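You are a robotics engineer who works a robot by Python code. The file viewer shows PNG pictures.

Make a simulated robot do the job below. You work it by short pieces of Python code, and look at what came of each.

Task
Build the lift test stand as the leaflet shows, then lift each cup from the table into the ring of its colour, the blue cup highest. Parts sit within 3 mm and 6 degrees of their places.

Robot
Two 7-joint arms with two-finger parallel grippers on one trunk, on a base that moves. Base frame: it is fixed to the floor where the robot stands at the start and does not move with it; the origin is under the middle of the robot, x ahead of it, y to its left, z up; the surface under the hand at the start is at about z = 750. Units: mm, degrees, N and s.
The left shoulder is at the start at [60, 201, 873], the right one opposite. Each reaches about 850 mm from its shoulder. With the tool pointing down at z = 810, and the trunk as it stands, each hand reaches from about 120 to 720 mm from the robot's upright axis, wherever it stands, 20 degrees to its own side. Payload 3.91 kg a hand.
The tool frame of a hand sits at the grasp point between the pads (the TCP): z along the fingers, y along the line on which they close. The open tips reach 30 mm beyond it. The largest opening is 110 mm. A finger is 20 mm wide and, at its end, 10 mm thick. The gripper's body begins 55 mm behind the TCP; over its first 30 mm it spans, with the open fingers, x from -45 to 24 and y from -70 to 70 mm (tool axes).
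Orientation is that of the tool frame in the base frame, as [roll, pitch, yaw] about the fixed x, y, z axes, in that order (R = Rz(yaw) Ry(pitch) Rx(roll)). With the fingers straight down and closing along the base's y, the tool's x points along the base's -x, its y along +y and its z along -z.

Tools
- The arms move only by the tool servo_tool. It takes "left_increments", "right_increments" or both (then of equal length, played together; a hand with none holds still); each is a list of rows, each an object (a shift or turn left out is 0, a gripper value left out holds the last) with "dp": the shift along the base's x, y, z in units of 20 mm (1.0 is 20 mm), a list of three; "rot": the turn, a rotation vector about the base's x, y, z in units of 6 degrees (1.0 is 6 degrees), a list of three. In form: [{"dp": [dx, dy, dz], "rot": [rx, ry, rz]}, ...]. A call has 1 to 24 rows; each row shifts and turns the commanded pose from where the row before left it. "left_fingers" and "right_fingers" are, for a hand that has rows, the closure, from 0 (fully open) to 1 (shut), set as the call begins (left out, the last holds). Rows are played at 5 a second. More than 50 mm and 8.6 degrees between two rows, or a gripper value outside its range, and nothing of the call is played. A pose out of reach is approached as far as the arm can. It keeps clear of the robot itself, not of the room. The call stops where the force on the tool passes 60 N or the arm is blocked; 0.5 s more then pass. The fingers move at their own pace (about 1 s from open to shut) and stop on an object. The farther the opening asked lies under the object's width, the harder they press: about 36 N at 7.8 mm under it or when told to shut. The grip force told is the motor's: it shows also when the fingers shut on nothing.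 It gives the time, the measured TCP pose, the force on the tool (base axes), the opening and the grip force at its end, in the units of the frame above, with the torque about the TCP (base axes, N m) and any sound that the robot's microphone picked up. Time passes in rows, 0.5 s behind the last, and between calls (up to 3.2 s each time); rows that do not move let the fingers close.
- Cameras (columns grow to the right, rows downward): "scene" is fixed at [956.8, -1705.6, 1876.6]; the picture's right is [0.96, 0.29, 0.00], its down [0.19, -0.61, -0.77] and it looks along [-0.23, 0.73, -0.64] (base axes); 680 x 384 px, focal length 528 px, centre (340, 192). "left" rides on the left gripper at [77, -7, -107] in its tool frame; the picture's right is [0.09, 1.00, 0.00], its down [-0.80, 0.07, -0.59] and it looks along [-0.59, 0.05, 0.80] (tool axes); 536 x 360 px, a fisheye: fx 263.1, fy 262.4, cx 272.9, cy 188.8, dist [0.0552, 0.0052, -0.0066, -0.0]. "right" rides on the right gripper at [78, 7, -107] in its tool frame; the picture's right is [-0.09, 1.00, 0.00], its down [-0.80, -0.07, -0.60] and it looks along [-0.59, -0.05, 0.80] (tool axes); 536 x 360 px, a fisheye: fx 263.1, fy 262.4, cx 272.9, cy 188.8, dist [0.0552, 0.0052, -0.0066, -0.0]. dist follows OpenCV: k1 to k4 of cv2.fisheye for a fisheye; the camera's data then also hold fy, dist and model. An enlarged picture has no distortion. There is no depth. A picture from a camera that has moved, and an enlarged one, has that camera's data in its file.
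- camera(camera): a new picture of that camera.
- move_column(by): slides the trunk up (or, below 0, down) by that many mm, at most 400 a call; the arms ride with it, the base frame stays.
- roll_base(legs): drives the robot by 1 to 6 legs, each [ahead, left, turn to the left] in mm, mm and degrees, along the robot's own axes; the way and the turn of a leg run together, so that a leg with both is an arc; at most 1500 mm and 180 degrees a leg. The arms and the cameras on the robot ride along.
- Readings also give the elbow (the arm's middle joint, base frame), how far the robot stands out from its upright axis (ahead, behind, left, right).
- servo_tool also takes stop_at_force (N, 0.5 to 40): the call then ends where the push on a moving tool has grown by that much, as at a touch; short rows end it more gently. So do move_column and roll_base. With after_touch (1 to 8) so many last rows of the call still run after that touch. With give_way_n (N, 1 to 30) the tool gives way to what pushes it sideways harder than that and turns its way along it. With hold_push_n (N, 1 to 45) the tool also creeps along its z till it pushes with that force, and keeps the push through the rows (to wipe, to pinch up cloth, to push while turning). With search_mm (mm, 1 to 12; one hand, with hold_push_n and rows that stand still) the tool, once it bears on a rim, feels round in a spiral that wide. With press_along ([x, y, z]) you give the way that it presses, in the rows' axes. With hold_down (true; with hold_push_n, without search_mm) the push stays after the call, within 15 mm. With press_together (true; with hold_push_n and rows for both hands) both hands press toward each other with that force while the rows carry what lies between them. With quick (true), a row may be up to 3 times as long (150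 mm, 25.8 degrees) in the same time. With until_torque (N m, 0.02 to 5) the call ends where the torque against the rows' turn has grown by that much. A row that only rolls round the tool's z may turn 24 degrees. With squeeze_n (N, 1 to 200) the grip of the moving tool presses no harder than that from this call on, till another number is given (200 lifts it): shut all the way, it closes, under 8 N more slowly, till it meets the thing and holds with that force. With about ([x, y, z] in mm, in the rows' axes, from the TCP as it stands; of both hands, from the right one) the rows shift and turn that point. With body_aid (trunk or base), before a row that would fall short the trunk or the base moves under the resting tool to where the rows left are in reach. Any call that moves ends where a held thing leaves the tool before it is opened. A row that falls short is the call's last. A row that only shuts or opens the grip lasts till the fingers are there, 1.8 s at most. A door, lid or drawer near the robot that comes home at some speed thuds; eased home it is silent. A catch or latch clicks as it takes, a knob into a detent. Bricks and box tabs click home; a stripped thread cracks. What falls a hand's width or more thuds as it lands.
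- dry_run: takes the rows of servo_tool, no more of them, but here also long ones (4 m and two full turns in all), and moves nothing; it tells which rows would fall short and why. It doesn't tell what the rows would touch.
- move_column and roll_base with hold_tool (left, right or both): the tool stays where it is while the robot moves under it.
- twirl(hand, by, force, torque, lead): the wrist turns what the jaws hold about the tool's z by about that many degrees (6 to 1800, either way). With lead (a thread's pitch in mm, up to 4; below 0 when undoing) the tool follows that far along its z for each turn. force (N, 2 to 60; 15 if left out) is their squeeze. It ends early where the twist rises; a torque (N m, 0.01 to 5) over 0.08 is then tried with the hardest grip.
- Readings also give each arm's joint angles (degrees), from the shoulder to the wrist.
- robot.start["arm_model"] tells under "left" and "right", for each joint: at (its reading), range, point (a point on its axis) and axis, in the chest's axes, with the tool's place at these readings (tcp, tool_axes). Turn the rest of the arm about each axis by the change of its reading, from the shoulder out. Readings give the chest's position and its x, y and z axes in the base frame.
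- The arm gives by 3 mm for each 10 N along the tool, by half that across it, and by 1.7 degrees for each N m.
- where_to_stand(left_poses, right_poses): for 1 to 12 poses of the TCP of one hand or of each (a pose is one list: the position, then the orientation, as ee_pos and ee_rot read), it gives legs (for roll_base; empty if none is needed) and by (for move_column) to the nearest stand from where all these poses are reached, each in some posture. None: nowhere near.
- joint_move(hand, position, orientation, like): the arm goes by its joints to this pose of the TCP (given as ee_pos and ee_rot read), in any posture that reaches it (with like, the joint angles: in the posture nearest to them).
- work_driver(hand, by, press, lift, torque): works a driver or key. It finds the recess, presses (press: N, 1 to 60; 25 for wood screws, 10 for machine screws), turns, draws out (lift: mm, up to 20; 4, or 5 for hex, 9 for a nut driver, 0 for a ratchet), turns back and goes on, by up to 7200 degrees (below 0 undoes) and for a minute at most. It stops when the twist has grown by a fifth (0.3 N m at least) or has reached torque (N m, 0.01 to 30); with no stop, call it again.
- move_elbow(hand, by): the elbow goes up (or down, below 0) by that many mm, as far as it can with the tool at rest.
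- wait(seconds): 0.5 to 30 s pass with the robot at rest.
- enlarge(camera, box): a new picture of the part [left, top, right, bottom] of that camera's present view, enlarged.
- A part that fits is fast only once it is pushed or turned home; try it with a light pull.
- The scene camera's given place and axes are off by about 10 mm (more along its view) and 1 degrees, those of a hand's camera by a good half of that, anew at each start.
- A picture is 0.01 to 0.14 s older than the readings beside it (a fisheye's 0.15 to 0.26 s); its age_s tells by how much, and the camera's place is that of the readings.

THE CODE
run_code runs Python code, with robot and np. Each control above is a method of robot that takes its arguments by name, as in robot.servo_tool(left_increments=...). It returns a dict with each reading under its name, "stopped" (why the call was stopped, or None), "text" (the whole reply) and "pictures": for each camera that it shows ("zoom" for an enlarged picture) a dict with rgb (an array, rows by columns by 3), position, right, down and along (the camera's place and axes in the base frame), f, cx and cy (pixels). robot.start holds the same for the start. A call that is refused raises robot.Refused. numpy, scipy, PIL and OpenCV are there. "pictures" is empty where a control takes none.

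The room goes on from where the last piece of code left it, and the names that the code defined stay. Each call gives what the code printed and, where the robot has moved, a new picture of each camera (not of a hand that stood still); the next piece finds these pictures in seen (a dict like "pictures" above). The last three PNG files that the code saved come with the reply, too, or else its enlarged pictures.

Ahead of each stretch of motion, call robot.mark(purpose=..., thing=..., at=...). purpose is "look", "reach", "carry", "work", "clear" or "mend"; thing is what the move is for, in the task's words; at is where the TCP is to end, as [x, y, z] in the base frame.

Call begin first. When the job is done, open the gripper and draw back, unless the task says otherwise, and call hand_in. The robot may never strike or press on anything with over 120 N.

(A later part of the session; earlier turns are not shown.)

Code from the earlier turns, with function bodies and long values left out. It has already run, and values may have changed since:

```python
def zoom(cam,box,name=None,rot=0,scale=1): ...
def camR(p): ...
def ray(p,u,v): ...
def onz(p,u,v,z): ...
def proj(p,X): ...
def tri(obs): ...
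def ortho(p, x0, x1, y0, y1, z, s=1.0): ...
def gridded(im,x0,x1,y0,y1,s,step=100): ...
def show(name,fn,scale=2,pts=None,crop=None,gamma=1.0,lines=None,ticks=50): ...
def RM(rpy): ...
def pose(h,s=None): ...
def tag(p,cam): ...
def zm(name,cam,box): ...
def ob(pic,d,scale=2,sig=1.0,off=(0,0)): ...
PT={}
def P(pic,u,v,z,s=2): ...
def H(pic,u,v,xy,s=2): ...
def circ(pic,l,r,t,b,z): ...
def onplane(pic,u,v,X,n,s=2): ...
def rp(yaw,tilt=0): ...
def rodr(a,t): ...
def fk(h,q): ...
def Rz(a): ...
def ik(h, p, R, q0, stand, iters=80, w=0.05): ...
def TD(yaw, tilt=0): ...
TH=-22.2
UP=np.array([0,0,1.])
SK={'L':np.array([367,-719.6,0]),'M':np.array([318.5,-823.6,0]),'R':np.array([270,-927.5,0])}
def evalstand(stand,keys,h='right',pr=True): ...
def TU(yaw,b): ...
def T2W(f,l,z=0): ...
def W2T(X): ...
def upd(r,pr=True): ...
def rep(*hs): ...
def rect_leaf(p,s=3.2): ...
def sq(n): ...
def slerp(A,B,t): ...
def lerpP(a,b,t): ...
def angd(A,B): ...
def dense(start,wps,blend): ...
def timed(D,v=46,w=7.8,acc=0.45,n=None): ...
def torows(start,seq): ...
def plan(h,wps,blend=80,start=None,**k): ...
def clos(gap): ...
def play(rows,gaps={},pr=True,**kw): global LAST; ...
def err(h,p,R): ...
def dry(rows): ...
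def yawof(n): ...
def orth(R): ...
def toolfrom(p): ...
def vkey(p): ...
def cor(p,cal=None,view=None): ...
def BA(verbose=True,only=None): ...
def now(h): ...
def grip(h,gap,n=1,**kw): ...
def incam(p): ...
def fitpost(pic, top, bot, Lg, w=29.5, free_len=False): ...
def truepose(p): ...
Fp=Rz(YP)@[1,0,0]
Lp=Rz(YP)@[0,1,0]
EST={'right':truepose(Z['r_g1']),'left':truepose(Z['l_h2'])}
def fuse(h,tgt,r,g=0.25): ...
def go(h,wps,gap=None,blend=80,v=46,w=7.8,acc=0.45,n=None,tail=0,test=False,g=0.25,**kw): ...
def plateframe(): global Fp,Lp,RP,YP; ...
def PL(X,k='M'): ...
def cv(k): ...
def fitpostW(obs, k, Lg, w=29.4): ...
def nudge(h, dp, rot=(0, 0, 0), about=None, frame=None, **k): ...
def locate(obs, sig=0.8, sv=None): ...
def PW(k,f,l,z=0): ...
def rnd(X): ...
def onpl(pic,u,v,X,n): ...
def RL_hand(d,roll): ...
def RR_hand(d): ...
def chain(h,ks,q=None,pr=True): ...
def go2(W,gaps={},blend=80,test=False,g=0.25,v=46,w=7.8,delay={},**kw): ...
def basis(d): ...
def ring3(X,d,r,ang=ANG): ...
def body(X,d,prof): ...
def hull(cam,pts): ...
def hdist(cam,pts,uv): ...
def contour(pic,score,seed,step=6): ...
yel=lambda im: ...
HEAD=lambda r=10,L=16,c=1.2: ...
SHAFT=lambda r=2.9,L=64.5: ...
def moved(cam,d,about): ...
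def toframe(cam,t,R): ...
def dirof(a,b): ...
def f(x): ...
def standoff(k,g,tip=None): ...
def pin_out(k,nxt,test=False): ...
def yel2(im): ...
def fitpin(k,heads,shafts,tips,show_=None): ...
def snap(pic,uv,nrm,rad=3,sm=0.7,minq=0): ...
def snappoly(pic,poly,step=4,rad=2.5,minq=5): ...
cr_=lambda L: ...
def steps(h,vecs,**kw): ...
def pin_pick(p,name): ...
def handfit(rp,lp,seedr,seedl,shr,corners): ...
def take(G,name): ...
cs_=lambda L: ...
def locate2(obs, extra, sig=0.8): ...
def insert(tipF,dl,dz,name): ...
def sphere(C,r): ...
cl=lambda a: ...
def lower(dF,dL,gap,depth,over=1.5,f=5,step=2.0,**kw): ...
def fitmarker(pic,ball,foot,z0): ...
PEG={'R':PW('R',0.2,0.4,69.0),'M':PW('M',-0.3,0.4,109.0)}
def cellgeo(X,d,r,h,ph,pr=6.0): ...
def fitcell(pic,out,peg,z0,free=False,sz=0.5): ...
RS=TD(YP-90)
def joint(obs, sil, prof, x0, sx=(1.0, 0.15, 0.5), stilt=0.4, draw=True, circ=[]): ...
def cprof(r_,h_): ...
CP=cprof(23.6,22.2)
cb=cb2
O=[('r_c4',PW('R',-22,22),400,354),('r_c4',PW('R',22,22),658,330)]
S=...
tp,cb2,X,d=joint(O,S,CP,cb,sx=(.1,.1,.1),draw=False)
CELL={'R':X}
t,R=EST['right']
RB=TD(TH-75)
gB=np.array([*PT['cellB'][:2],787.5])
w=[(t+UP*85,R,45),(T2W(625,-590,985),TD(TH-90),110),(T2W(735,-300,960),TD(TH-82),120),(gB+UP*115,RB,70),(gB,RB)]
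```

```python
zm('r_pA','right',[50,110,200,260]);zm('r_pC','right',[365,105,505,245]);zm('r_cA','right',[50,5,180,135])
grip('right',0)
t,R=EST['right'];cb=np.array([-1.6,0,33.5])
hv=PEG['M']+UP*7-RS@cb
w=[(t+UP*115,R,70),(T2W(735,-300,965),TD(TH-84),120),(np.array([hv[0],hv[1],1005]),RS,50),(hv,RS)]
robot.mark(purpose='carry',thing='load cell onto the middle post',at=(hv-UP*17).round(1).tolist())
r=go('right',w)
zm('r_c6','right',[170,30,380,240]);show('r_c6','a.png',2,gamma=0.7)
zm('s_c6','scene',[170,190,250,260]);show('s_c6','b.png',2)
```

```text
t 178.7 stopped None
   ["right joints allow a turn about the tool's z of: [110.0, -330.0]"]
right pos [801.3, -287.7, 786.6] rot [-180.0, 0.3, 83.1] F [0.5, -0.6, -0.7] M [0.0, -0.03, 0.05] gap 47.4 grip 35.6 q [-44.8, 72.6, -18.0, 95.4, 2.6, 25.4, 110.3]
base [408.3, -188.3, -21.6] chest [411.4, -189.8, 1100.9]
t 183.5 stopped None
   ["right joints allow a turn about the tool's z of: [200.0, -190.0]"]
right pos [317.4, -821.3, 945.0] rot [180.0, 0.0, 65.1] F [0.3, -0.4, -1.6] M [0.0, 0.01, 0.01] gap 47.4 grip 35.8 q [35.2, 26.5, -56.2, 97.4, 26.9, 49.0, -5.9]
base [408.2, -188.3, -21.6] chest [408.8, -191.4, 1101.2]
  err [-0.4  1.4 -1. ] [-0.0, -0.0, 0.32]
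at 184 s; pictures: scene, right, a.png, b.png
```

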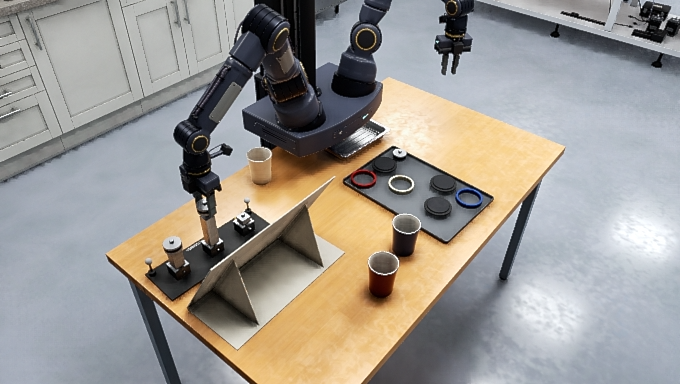

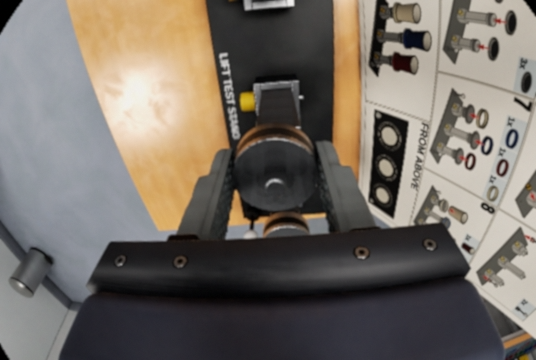

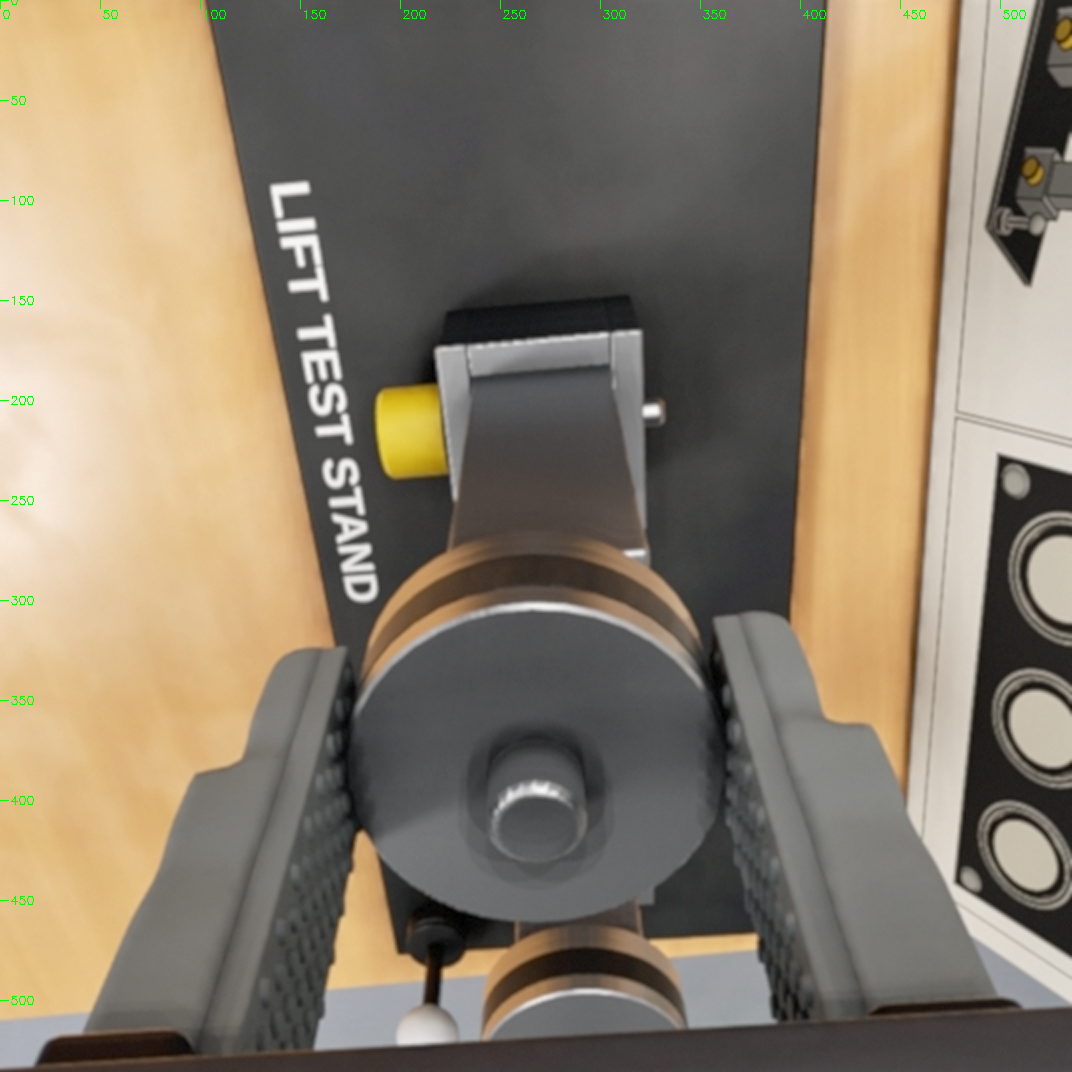

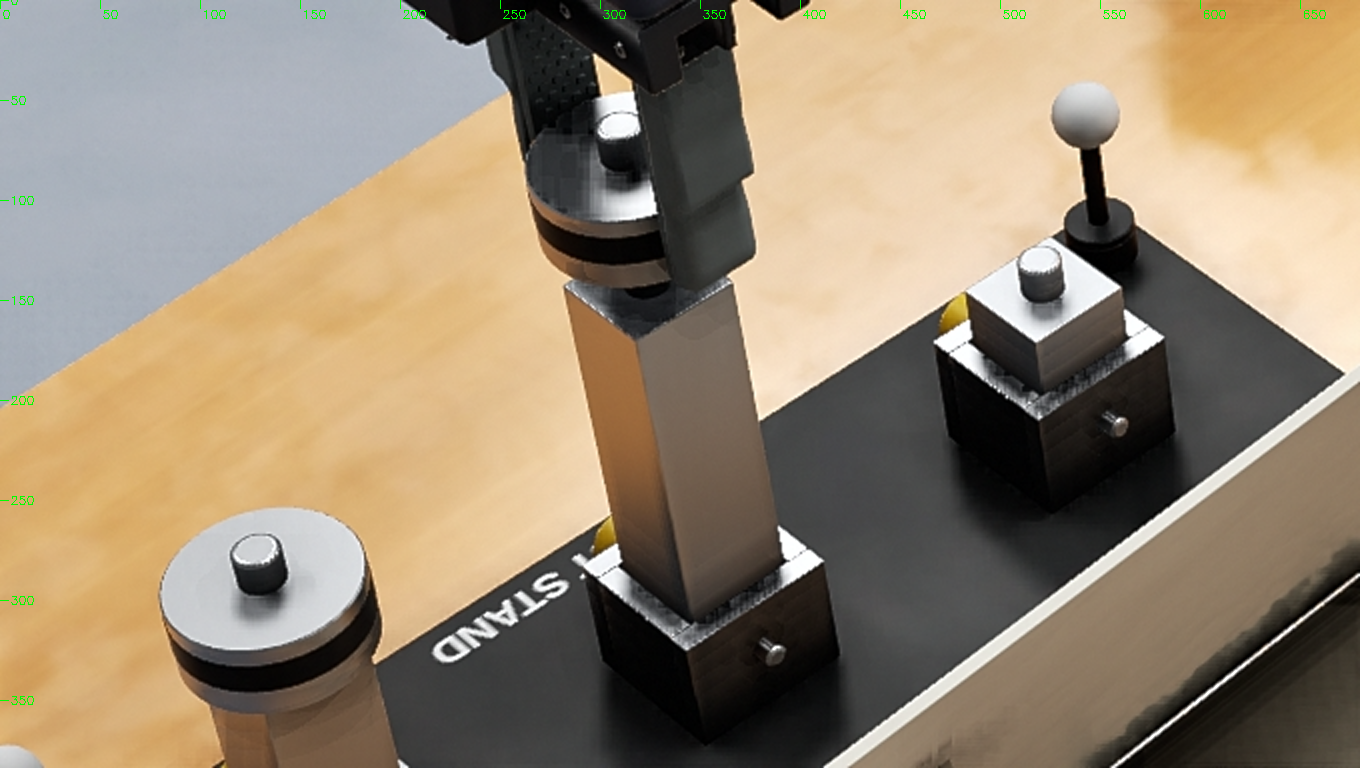

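```python
O=[('r_c6',PW('M',-22,22),435,348),('r_c6',PW('M',22,22),641,329),('r_c6',PEG['M']+RP@[14.7,14.7,-10],645,549),('r_c6','pfr',399,953)]
S=[('r_c6',0,[(535,534),(535,921),(420,883),(655,883),(349,750),(724,750)]),('r_c6',1,[(538,861),(489,815),(587,815)]),('s_c6',0,[(526,175),(533,218),(548,253),(572,275),(615,287),(630,92)]),('s_c6',1,[(595,131),(618,112),(622,173)])]
tp,cb,X,d=joint(O,S,CP,cb);print(((X-PEG['M'])@RP).round(2),(np.degrees(d@RP)).round(2))
# post check in the scene picture
for n,(u,v) in (('fr',(565,286)),('br',(640,337)),('bl',(731,280))): print(n,PL(onz(cv('s_c6'),u/2,v/2,SK['M'][2]+99),'M'))
for n,(u,v) in (('fr',(966,293)),('br',(1038,344)),('bl',(1121,288)),('fl',(1050,237))): print(n,PL(onz(cv('s_c6'),u/2,v/2,SK['L'][2]+19),'L'))
print('pegL',PL(onz(cv('s_c6'),1040/2,261/2,SK['L'][2]+29),'L'),'cellR',PL(onz(cv('s_c6'),257/2,549/2,SK['R'][2]+91.2),'R'))
zm('r_lf1','right',[380,0,536,180]);show('r_lf1','c.png',2,ticks=0)
```

```text
view [0.24, 0.47, 0.19, 0.01, -0.04, -0.06] in tool [-1.21, 0.08, 32.89, 0.17, 0.26] 
res [0.5, -0.2, 0.4, 0.3, -0.3, -0.1, -0.4, -0.3, 0.6, 1.9, -0.8, 0.3, 0.6, 0.0, -0.6, -0.9, -0.2, 0.3, 1.6, -1.4, -0.5, 0.6, 1.1, -0.5, -0.4, 0.7, 0.3, 0.6, 0.2, 0.1, -0.3, -0.5, 0.4, 0.5, -1.2, 0.4, 0.9]
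[-2.4  1.9  7.2] [ 0.2 -0.  57.3]
fr [-14.  -14.5  99. ]
br [ 14.2 -12.8  99. ]
bl [13.9 14.9 99. ]
fr [-13.4 -15.1  19. ]
br [ 15.7 -14.5  19. ]
bl [15.  14.6 19. ]
fl [-14.3  14.5  19. ]
pegL [ 0.2  0.3 29. ] cellR [ 0.4  0.3 91.2]
at 184 s; pictures: a.png, b.png, c.png
```

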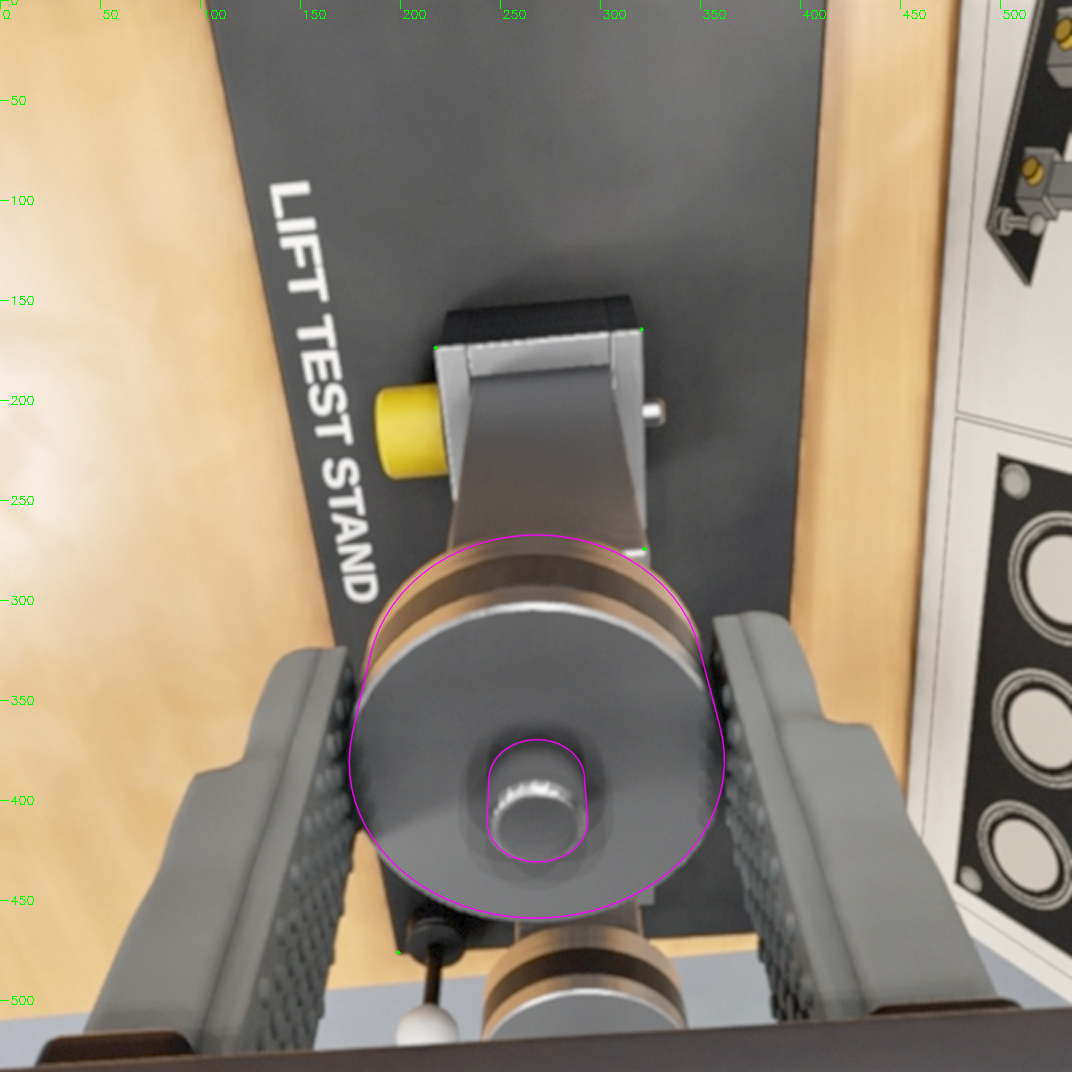

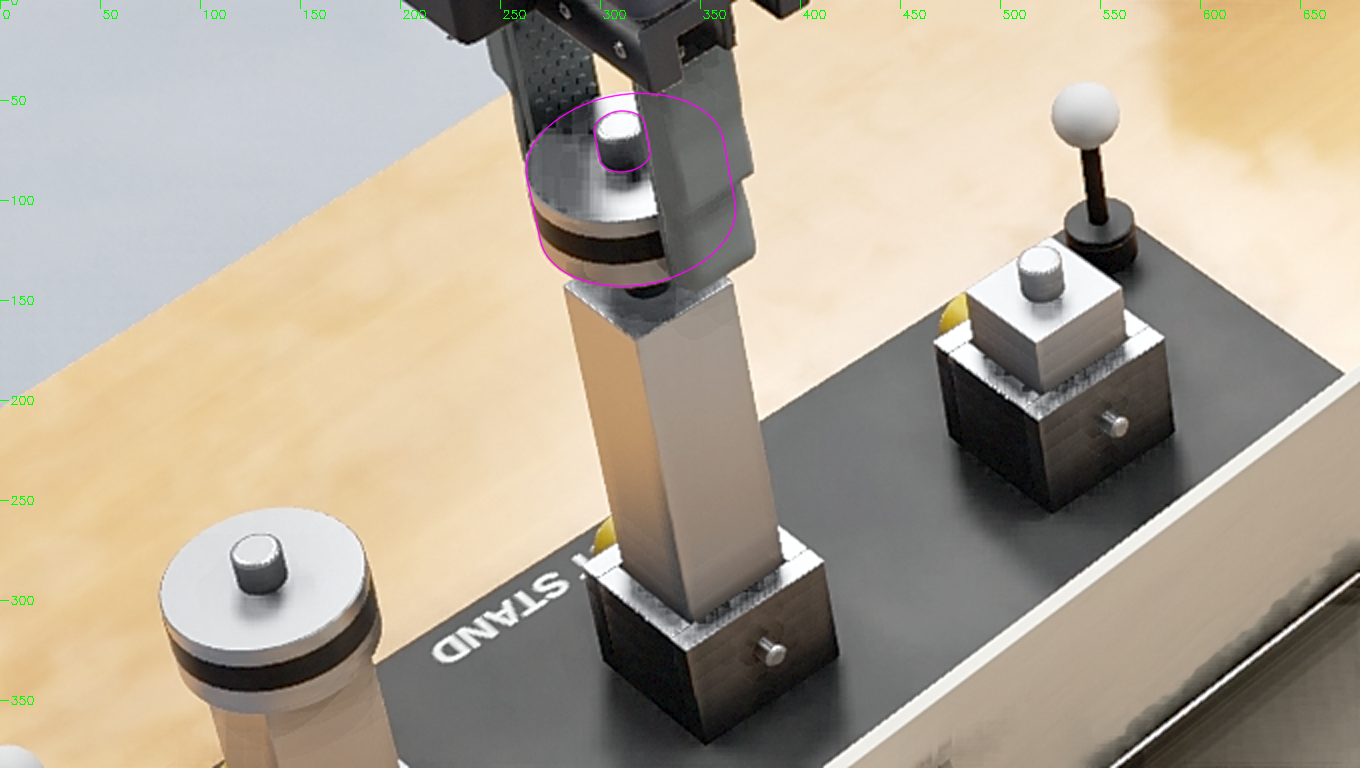

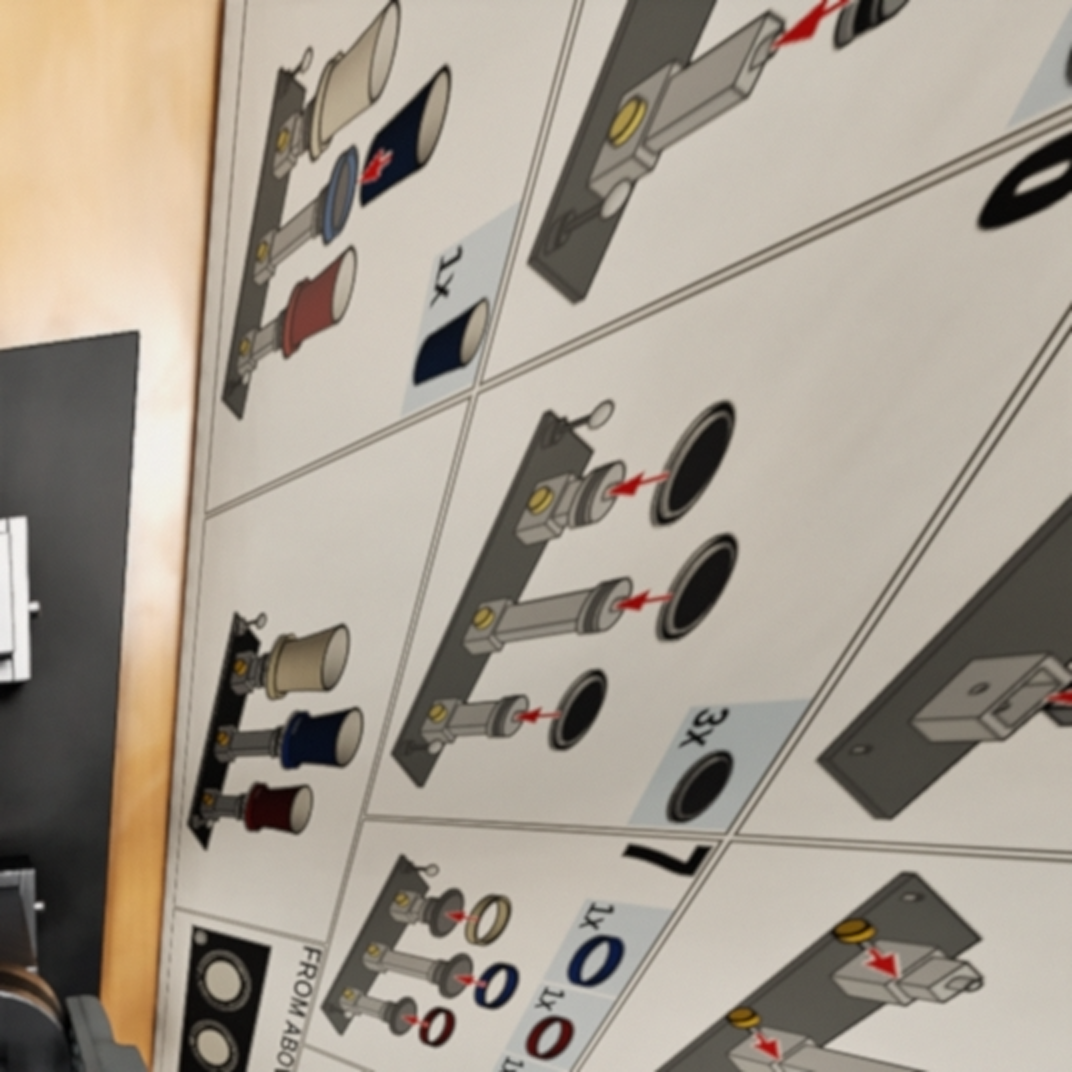

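```python
PEG['L']=PW('L',0.4,0.0,29)
EST['right']=tp
r=lower(2.4,-1.8,7.2,10,over=2,f=6)
t,R=EST['right'];print(((t+R@cb-PEG['M'])@RP).round(2))
zm('r_c7','right',[170,30,380,240]);show('r_c7','a.png',2,gamma=0.7)
zm('s_c7','scene',[170,190,250,260]);show('s_c7','b.png',2)
```

```text
t 185.0 stopped stopped in row 5 (right hand): the force on the tool changed by as much as was asked; the commanded pose now lies on the row's line, as far along as the tool got
   ["right joints allow a turn about the tool's z of: [200.0, -190.0]", "stopped in row 5 (right hand): the force on the tool changed by as much as was asked; the commanded pose now lies on the row's line, as far along as the tool got"]
right pos [319.6, -826.2, 940.0] rot [180.0, 0.0, 65.1] F [0.2, -0.7, -0.4] M [0.01, -0.03, 0.02] gap 47.4 grip 35.6 q [36.1, 27.9, -55.3, 96.3, 27.8, 49.0, -5.8]
base [408.3, -188.3, -21.6] chest [408.8, -191.3, 1101.2]
  moved [ 5.6 -3.8 -5.6] of [  2.4  -1.8 -19.2]
[ 3.2 -2.   1.6]
at 185 s; pictures: scene, right, a.png, b.png
```

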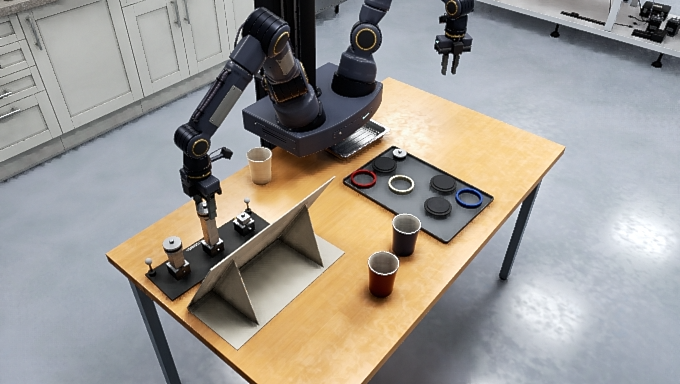

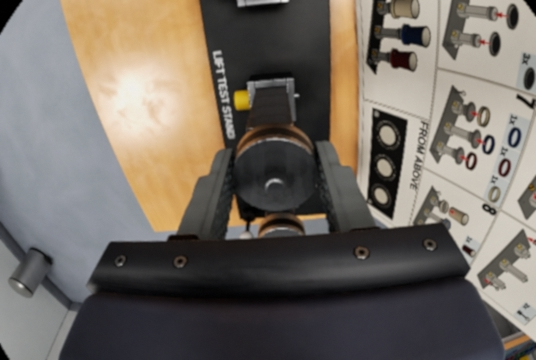

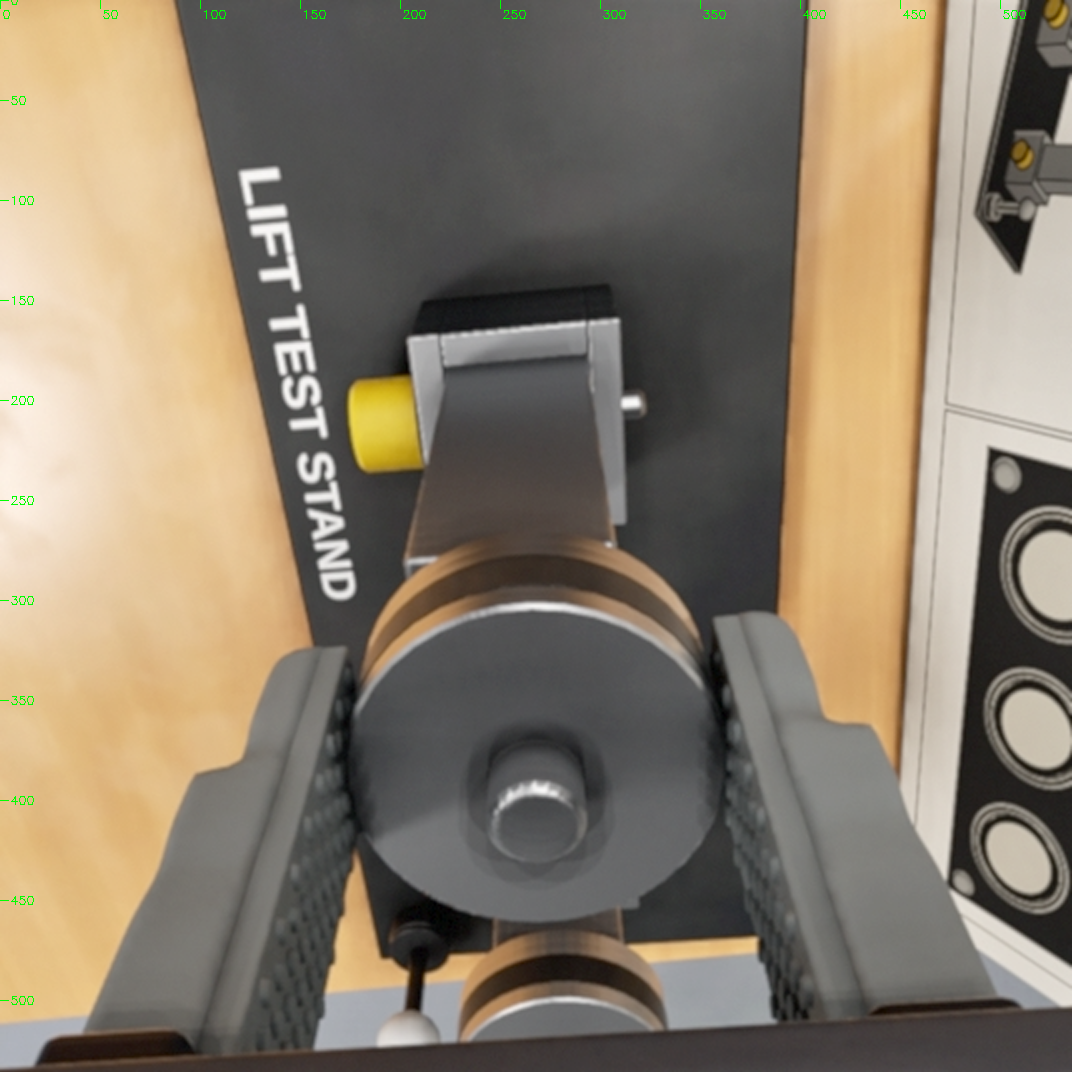

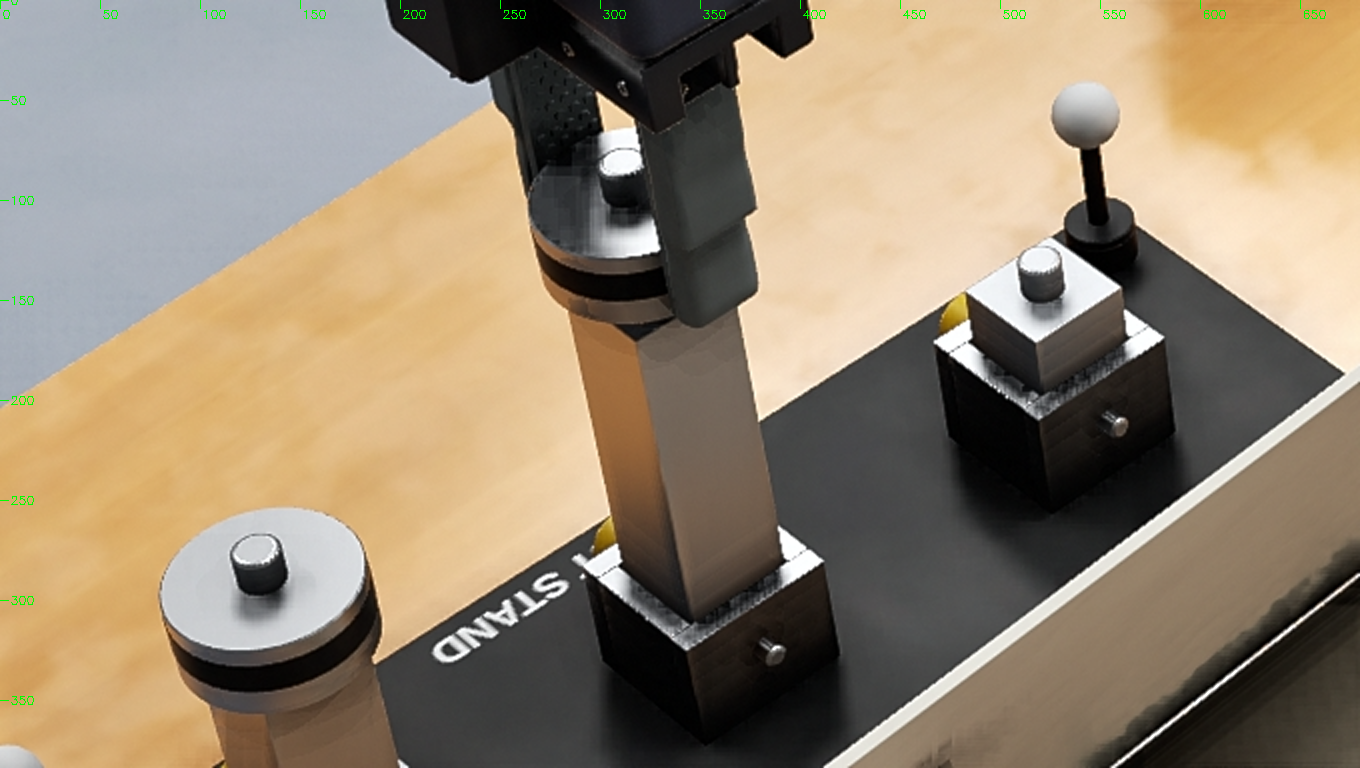

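```python
O=[('r_c7',PW('M',-22,22),407,338),('r_c7',PW('M',22,22),620,318),('r_c7',PW('M',22,-22),626,524),('r_c7',PEG['M']+RP@[-14.7,14.7,-10],405,559),('r_c7','pfr',381,958)]
S=[('r_c7',0,[(535,534),(535,921),(420,883),(655,883),(349,750),(724,750)]),('r_c7',1,[(538,861),(489,815),(587,815)]),('s_c7',0,[(529,211),(536,254),(551,289),(575,311),(618,323),(630,128)]),('s_c7',1,[(599,167),(622,148),(625,209)])]
tp,cb,X,d=joint(O,S,CP,cb,sx=(.2,.1,.2),draw=False);print(((X-PEG['M'])@RP).round(2),(np.degrees(d@RP)).round(2))
print(LAST['text'])
```

```text
view [-0.02, -0.09, 0.23, 0.01, -0.03, 0.01] in tool [-1.18, 0.1, 32.82, 0.24, 0.24] 
res [0.5, -0.1, -0.3, 0.5, 0.3, -0.3, -0.4, 0.3, 0.1, -0.4, 0.6, 1.8, -0.8, 0.2, 0.6, -0.1, -0.5, -0.9, -0.3, 0.3, 1.6, -1.4, -0.5, 0.6, 1.0, -1.1, -0.5, 0.7, -0.0, -0.1, 0.3, 0.1, -0.2, 0.1, 0.2, 0.3, -0.3, 0.6, 0.8]
[ 2.5 -1.9  1.1] [ 0.1  0.  57.3]
time_s: 185.0
left_ee_pos: [840.2, -63.3, 1061.6]
left_ee_rot: [-180.0, 0.0, 119.9]
left_force: [-0.4, 0.4, 0.4]
left_moment: [-0.01, -0.01, -0.02]
left_finger_gap: 23.9
left_grasp_force: 0.0
left_joint angles: [34.6, 4.9, 33.2, 115.8, -25.8, 62.0, -27.4]
left_elbow: [606.7, 90.6, 1409.9]
right_ee_pos: [319.6, -826.2, 940.0]
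right_ee_rot: [180.0, 0.0, 65.1]
right_force: [0.2, -0.7, -0.4]
right_moment: [0.01, -0.03, 0.02]
right_finger_gap: 47.4
right_grasp_force: 35.6
right_joint angles: [36.1, 27.9, -55.3, 96.3, 27.8, 49.0, -5.8]
right_elbow: [439.8, -624.4, 1350.3]
right joints allow a turn about the tool's z of: [200.0, -190.0]
trunk travel left (down, up): [-545.0, 45.0]
robot x, y, heading: [408.3, -188.3, -21.6]
stands out: [410.0, 287.0, 398.0, 673.0]
chest position: [408.8, -191.3, 1101.2]
chest axes: [[0.9298, -0.3681, -0.001], [0.3681, 0.9298, 0.0007], [0.0007, -0.001, 1.0]]
stopped in row 5 (right hand): the force on the tool changed by as much as was asked; the commanded pose now lies on the row's line, as far along as the tool got
at 185 s; pictures: none, as the robot has not moved
```

```python
EST['right']=tp
r=steps('right',[Fp*-2.4+Lp*1.8+UP*0.2,np.zeros(3)])
zm('r_c8','right',[170,30,380,240]);show('r_c8','a.png',2,gamma=0.7)
zm('s_c8','scene',[170,190,250,260]);show('s_c8','b.png',2)
```

```text
t 186.3 stopped None
   ["right joints allow a turn about the tool's z of: [200.0, -190.0]"]
right pos [318.1, -821.5, 940.1] rot [180.0, 0.0, 65.1] F [0.2, 0.2, -2.4] M [-0.02, 0.01, 0.0] gap 47.4 grip 35.5 q [35.9, 27.4, -55.4, 97.2, 27.6, 48.4, -6.1]
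base [408.2, -188.3, -21.6] chest [408.8, -191.4, 1101.2]
  moved [-2.6  3.7  0.7] of [-2.4  1.8  0.2]
at 186 s; pictures: scene, right, a.png, b.png
```

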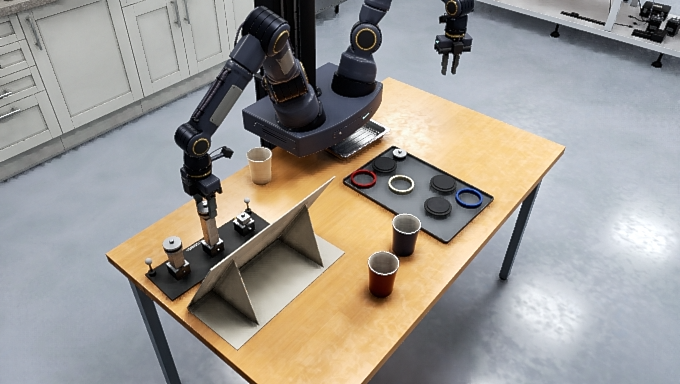

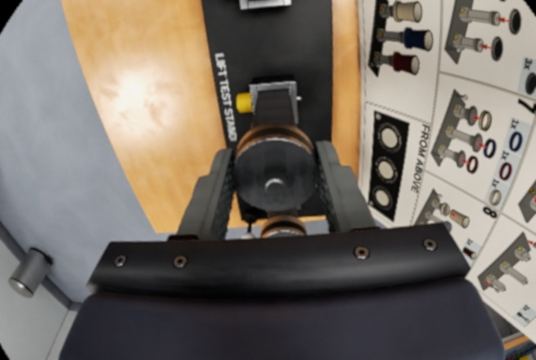

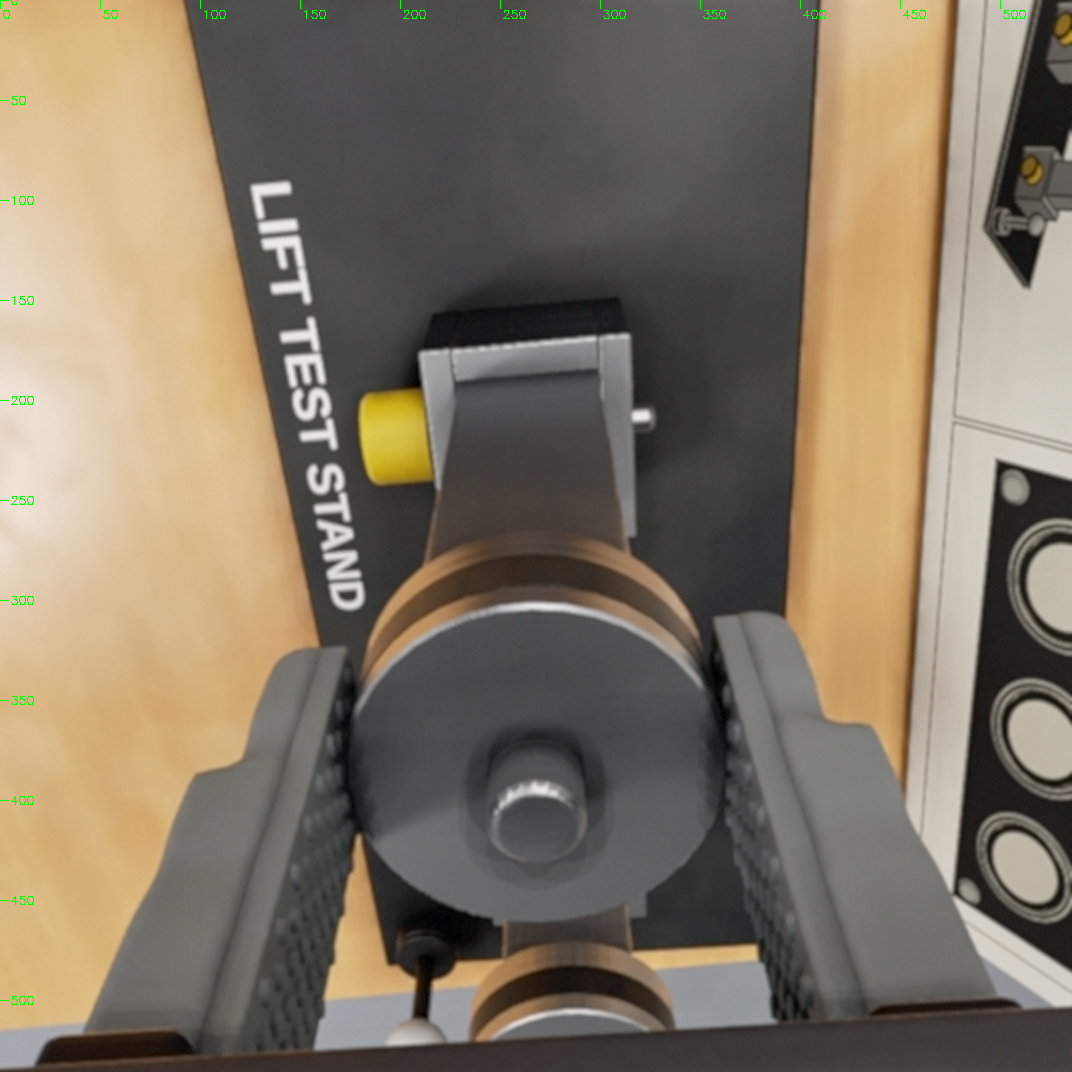

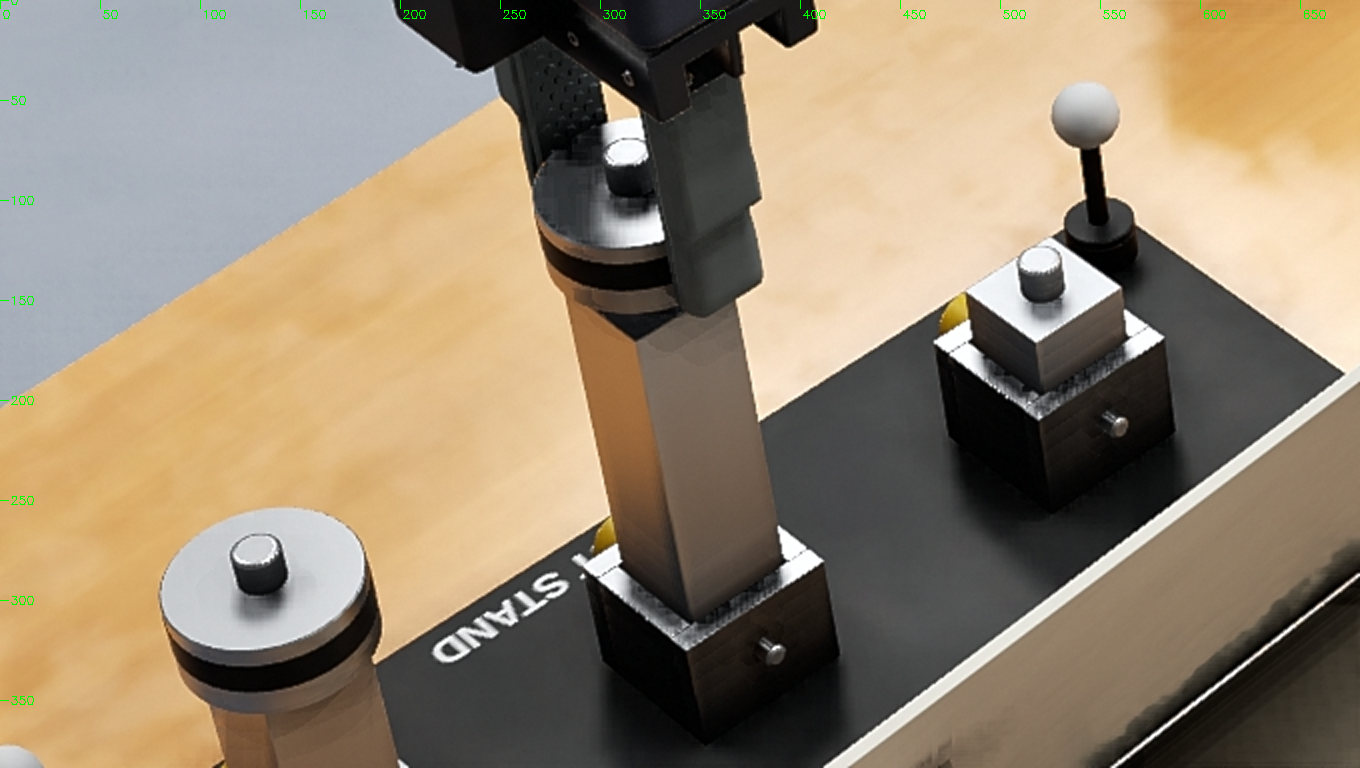

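```python
O=[('r_c8',PW('M',-22,22),418,351),('r_c8',PW('M',22,22),630,332),('r_c8',PW('M',22,-22),637,536),('r_c8','pfr',388,965)]
S=[('r_c8',0,[(535,534),(535,921),(420,883),(655,883),(349,750),(724,750)]),('r_c8',1,[(538,861),(489,815),(587,815)]),('s_c8',0,[(534,201),(541,244),(556,279),(580,301),(623,313),(635,118)]),('s_c8',1,[(604,157),(627,138),(630,199)])]
tp,cb,X,d=joint(O,S,CP,cb,sx=(.2,.1,.2),draw=False);off=((X-PEG['M'])@RP);print(off.round(2),(np.degrees(d@RP)).round(2))
if np.hypot(*off[:2])<1.0:
    EST['right']=tp
    r=steps('right',[-Fp*off[0]*.7-Lp*off[1]*.7-UP*0.8]+[-UP*2.1]*6,stop_at_force=6)
    t,R=EST['right'];print(((t+R@cb-PEG['M'])@RP).round(2))
    zm('r_c9','right',[170,30,380,240]);show('r_c9','a.png',2,gamma=0.7)
    zm('s_c9','scene',[170,190,250,260]);show('s_c9','b.png',2)
```

```text
view [0.3, -0.67, 1.01, -0.04, -0.06, -0.04] in tool [-1.11, 0.12, 32.71, 0.25, 0.21] 
res [1.1, 0.5, 0.2, 0.8, -0.6, -0.3, 0.0, -0.8, 0.4, 1.7, -0.9, 0.1, 0.5, -0.3, -0.6, -1.0, -0.3, 0.5, 1.7, -1.4, -0.6, 0.5, 1.4, -1.0, -0.2, 0.4, 0.4, -0.8, 1.3, -0.3, -0.5, -0.3, 0.4, 0.1, -0.6, 0.6, 0.7]
[0.6 1.  1.1] [ 0.2  0.  57.3]
at 186 s; pictures: none, as the robot has not moved
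```

```python
EST['right']=tp
r=steps('right',[-Fp*0.5-Lp*0.8-UP*0.6]+[-UP*2.1]*6,stop_at_force=6)
t,R=EST['right'];print(((t+R@cb-PEG['M'])@RP).round(2))
zm('r_c9','right',[170,30,380,240]);show('r_c9','a.png',2,gamma=0.7)
zm('s_c9','scene',[170,190,250,260]);show('s_c9','b.png',2)
```

```text
t 187.9 stopped None
   ["right joints allow a turn about the tool's z of: [200.0, -190.0]"]
right pos [318.0, -823.2, 929.2] rot [179.9, 0.3, 65.0] F [-0.2, -0.5, 4.2] M [-0.12, 0.01, 0.01] gap 47.4 grip 35.6 q [37.4, 28.6, -54.0, 97.4, 29.1, 46.8, -7.2]
base [408.3, -188.3, -21.6] chest [408.8, -191.1, 1101.4]
  moved [ -0.1  -0.7 -10.1] of [ -0.5  -0.8 -13.2]
[  0.2   0.1 -11.2]
at 188 s; pictures: scene, right, a.png, b.png
```

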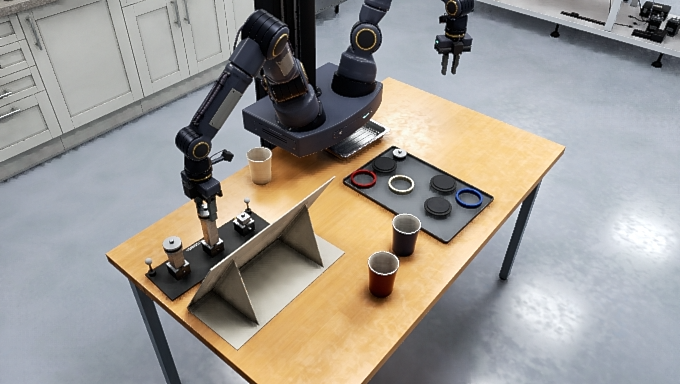

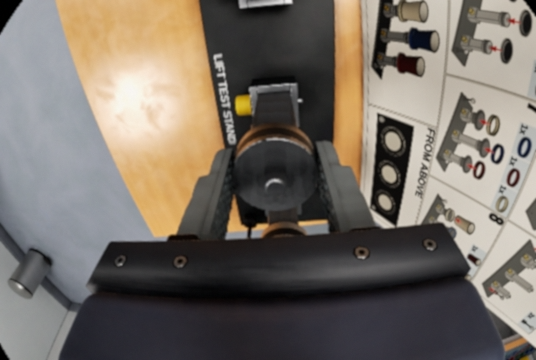

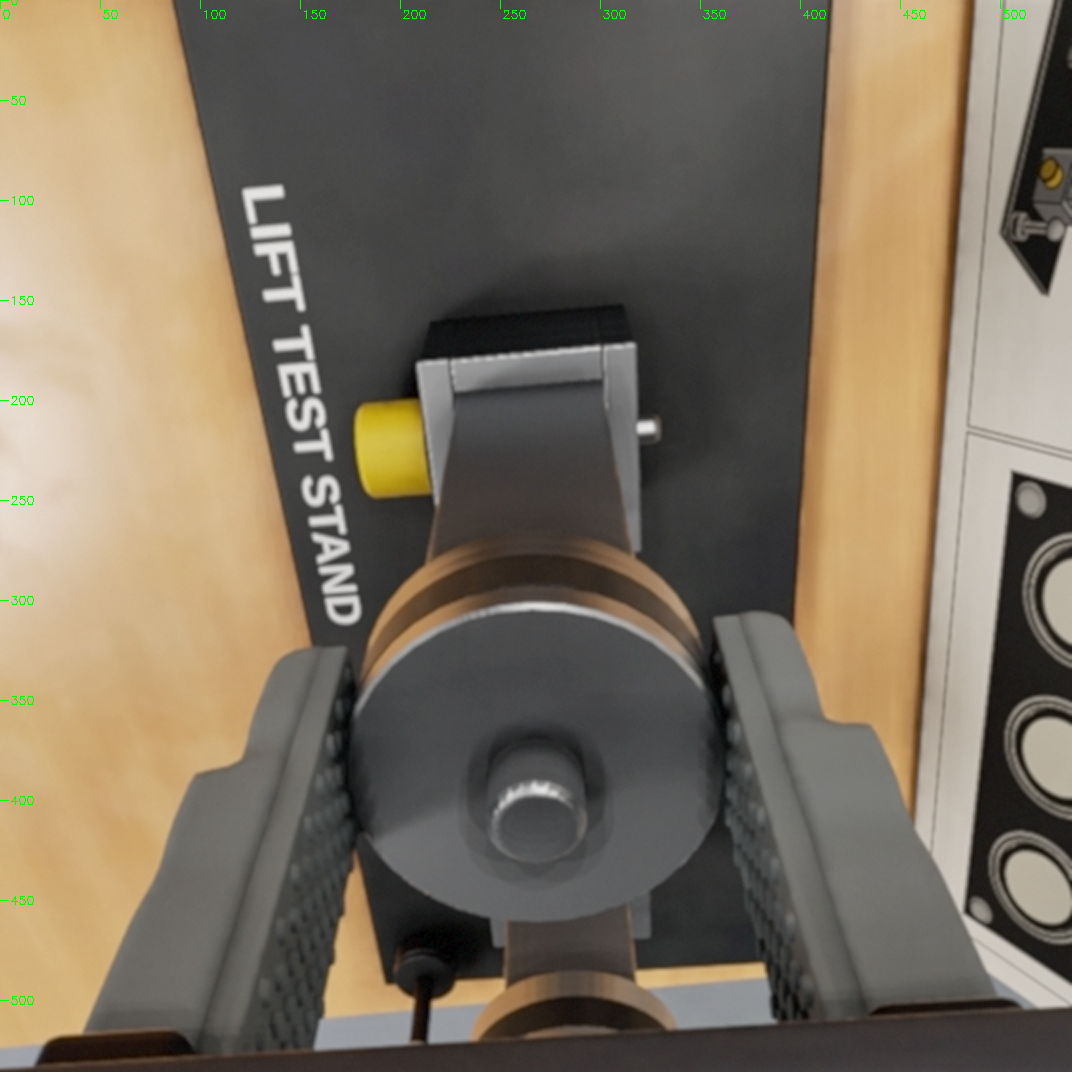

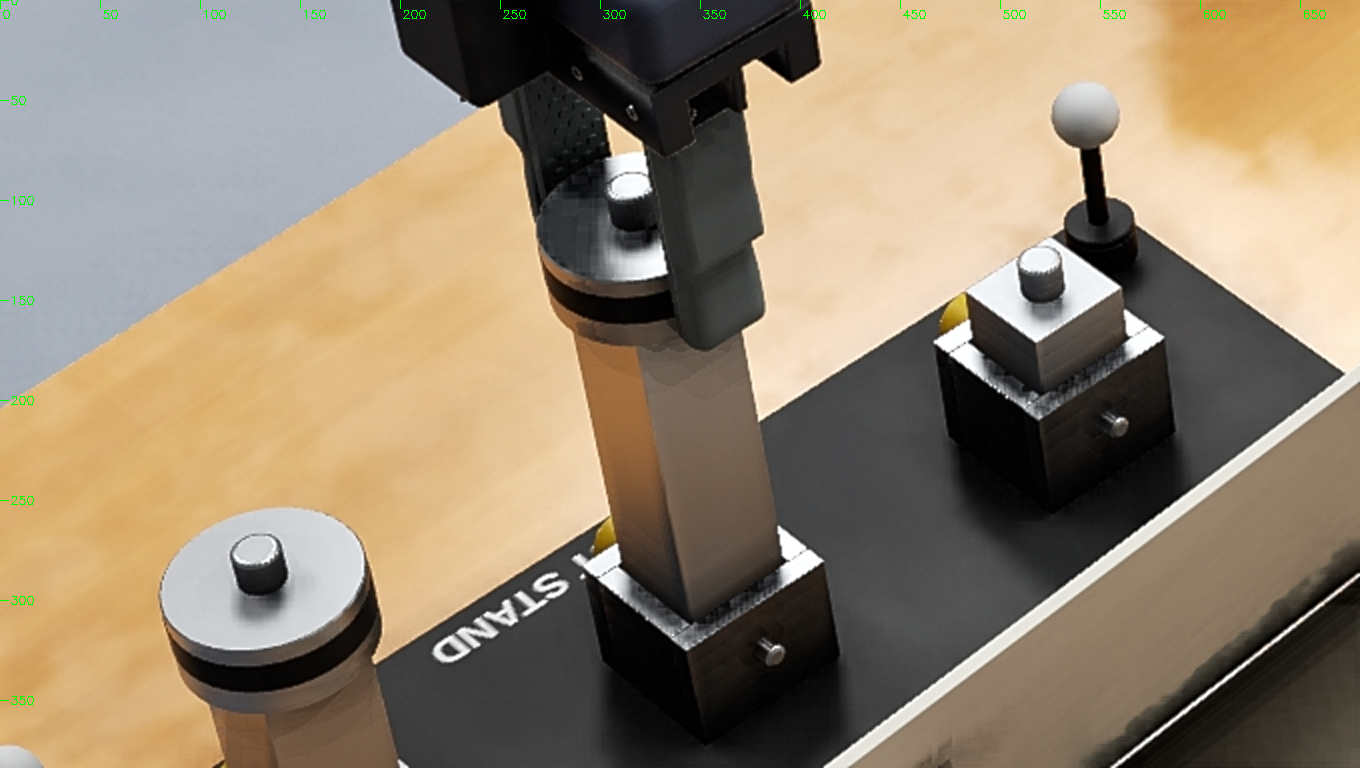

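```python
O=[('r_c9',PW('M',-22,22),416,362),('r_c9',PW('M',22,22),636,342),('r_c9',PW('M',22,-22),641,551),('r_c9','pfr',385,984)]
S=[('r_c9',0,[(535,534),(535,921),(420,883),(655,883),(349,750),(724,750)]),('r_c9',1,[(538,861),(489,815),(587,815)]),('s_c9',0,[(537,234),(544,277),(559,311),(583,333),(626,345),(638,152)]),('s_c9',1,[(607,191),(630,172),(633,232)])]
tp,cb,X,d=joint(O,S,CP,cb,sx=(.2,.1,.2),draw=False);off=((X-PEG['M'])@RP);print(off.round(2),(np.degrees(d@RP)).round(2));CELL['M']=X
EST['right']=tp
t,R=EST['right'];RA=TD(TH-72)
gA=np.array([*PT['cellA'][:2],787.5])
w=[(t+UP*55,R,35),(T2W(750,-290,960),TD(TH-82),140),(T2W(770,-10,925),RA,80),(gA+UP*100,RA,60),(gA,RA)]
chain('right',[(str(i),q[0],q[1]) for i,q in enumerate(w)])
go('right',w,test=True)
w=[(t+UP*55,R,35),(T2W(750,-290,960),TD(TH-82),140),(gA+UP*125,RA,80),(gA,RA)]
go('right',w,test=True)
zm('s_t5','scene',[370,135,440,190])
print(locate([('r_c5','cellB',557,771)])[0])
show('r_cA','a.png',2,gamma=0.6,pts=[proj(cv('r_cA'),PT['cellA'])[0]]);show('r_pA','b.png',2,gamma=0.5);show('r_pC','c.png',2,gamma=0.5)
```

```text
view [-0.04, -0.12, 0.53, 0.03, -0.09, -0.01] in tool [-1.09, 0.13, 32.67, 0.17, 0.17] 
res [0.3, -0.2, 0.1, 0.1, 0.2, -0.1, 0.1, -0.4, 0.5, 1.7, -0.9, 0.0, 0.5, -0.2, -0.8, -1.0, -0.2, 1.0, 2.2, -1.3, -0.7, 0.2, 1.1, -0.7, -0.6, 0.4, -0.0, -0.2, 0.7, 0.3, -0.7, -0.0, 0.1, 0.1, -0.2, 0.4, 0.6]
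[ -0.2   0.6 -10.2] [-0.1  0.2 57.3]
   right 0      err   0.0 margin  57 [ 34.  21. -55.  95.  20.  53.   0.] elbow [ 614. -391. 1374.] wrist [ 604. -641. 1188.]
   right 1      err   0.0 margin  19 [-35.  14. -50. 133. -16.  33.  81.] elbow [ 578. -287. 1426.] wrist [ 750. -290. 1165.]
   right 2      err   0.0 margin  34 [-66.  49. -34. 118.  18.  33.  95.] elbow [ 612.  -78. 1391.] wrist [ 770.  -10. 1130.]
   right 3      err   0.0 margin  45 [-74.  63. -33. 107.  31.  36.  98.] elbow [ 589.    1. 1345.] wrist [ 754.   81. 1093.]
   right 4      err   0.0 margin  41 [-67.  77. -26. 104.  39.  24.  90.] elbow [ 634.   41. 1278.] wrist [754.  81. 993.]
22 rows: every row is in reach
22 rows: every row is in reach
view [-0.65, 0.05, 0.05, -0.0, 0.0, -0.0] res [-0.2, 0.0]
[ 799.6 -288.9  786.5]
at 188 s; pictures: scene, a.png, b.png, c.png
```

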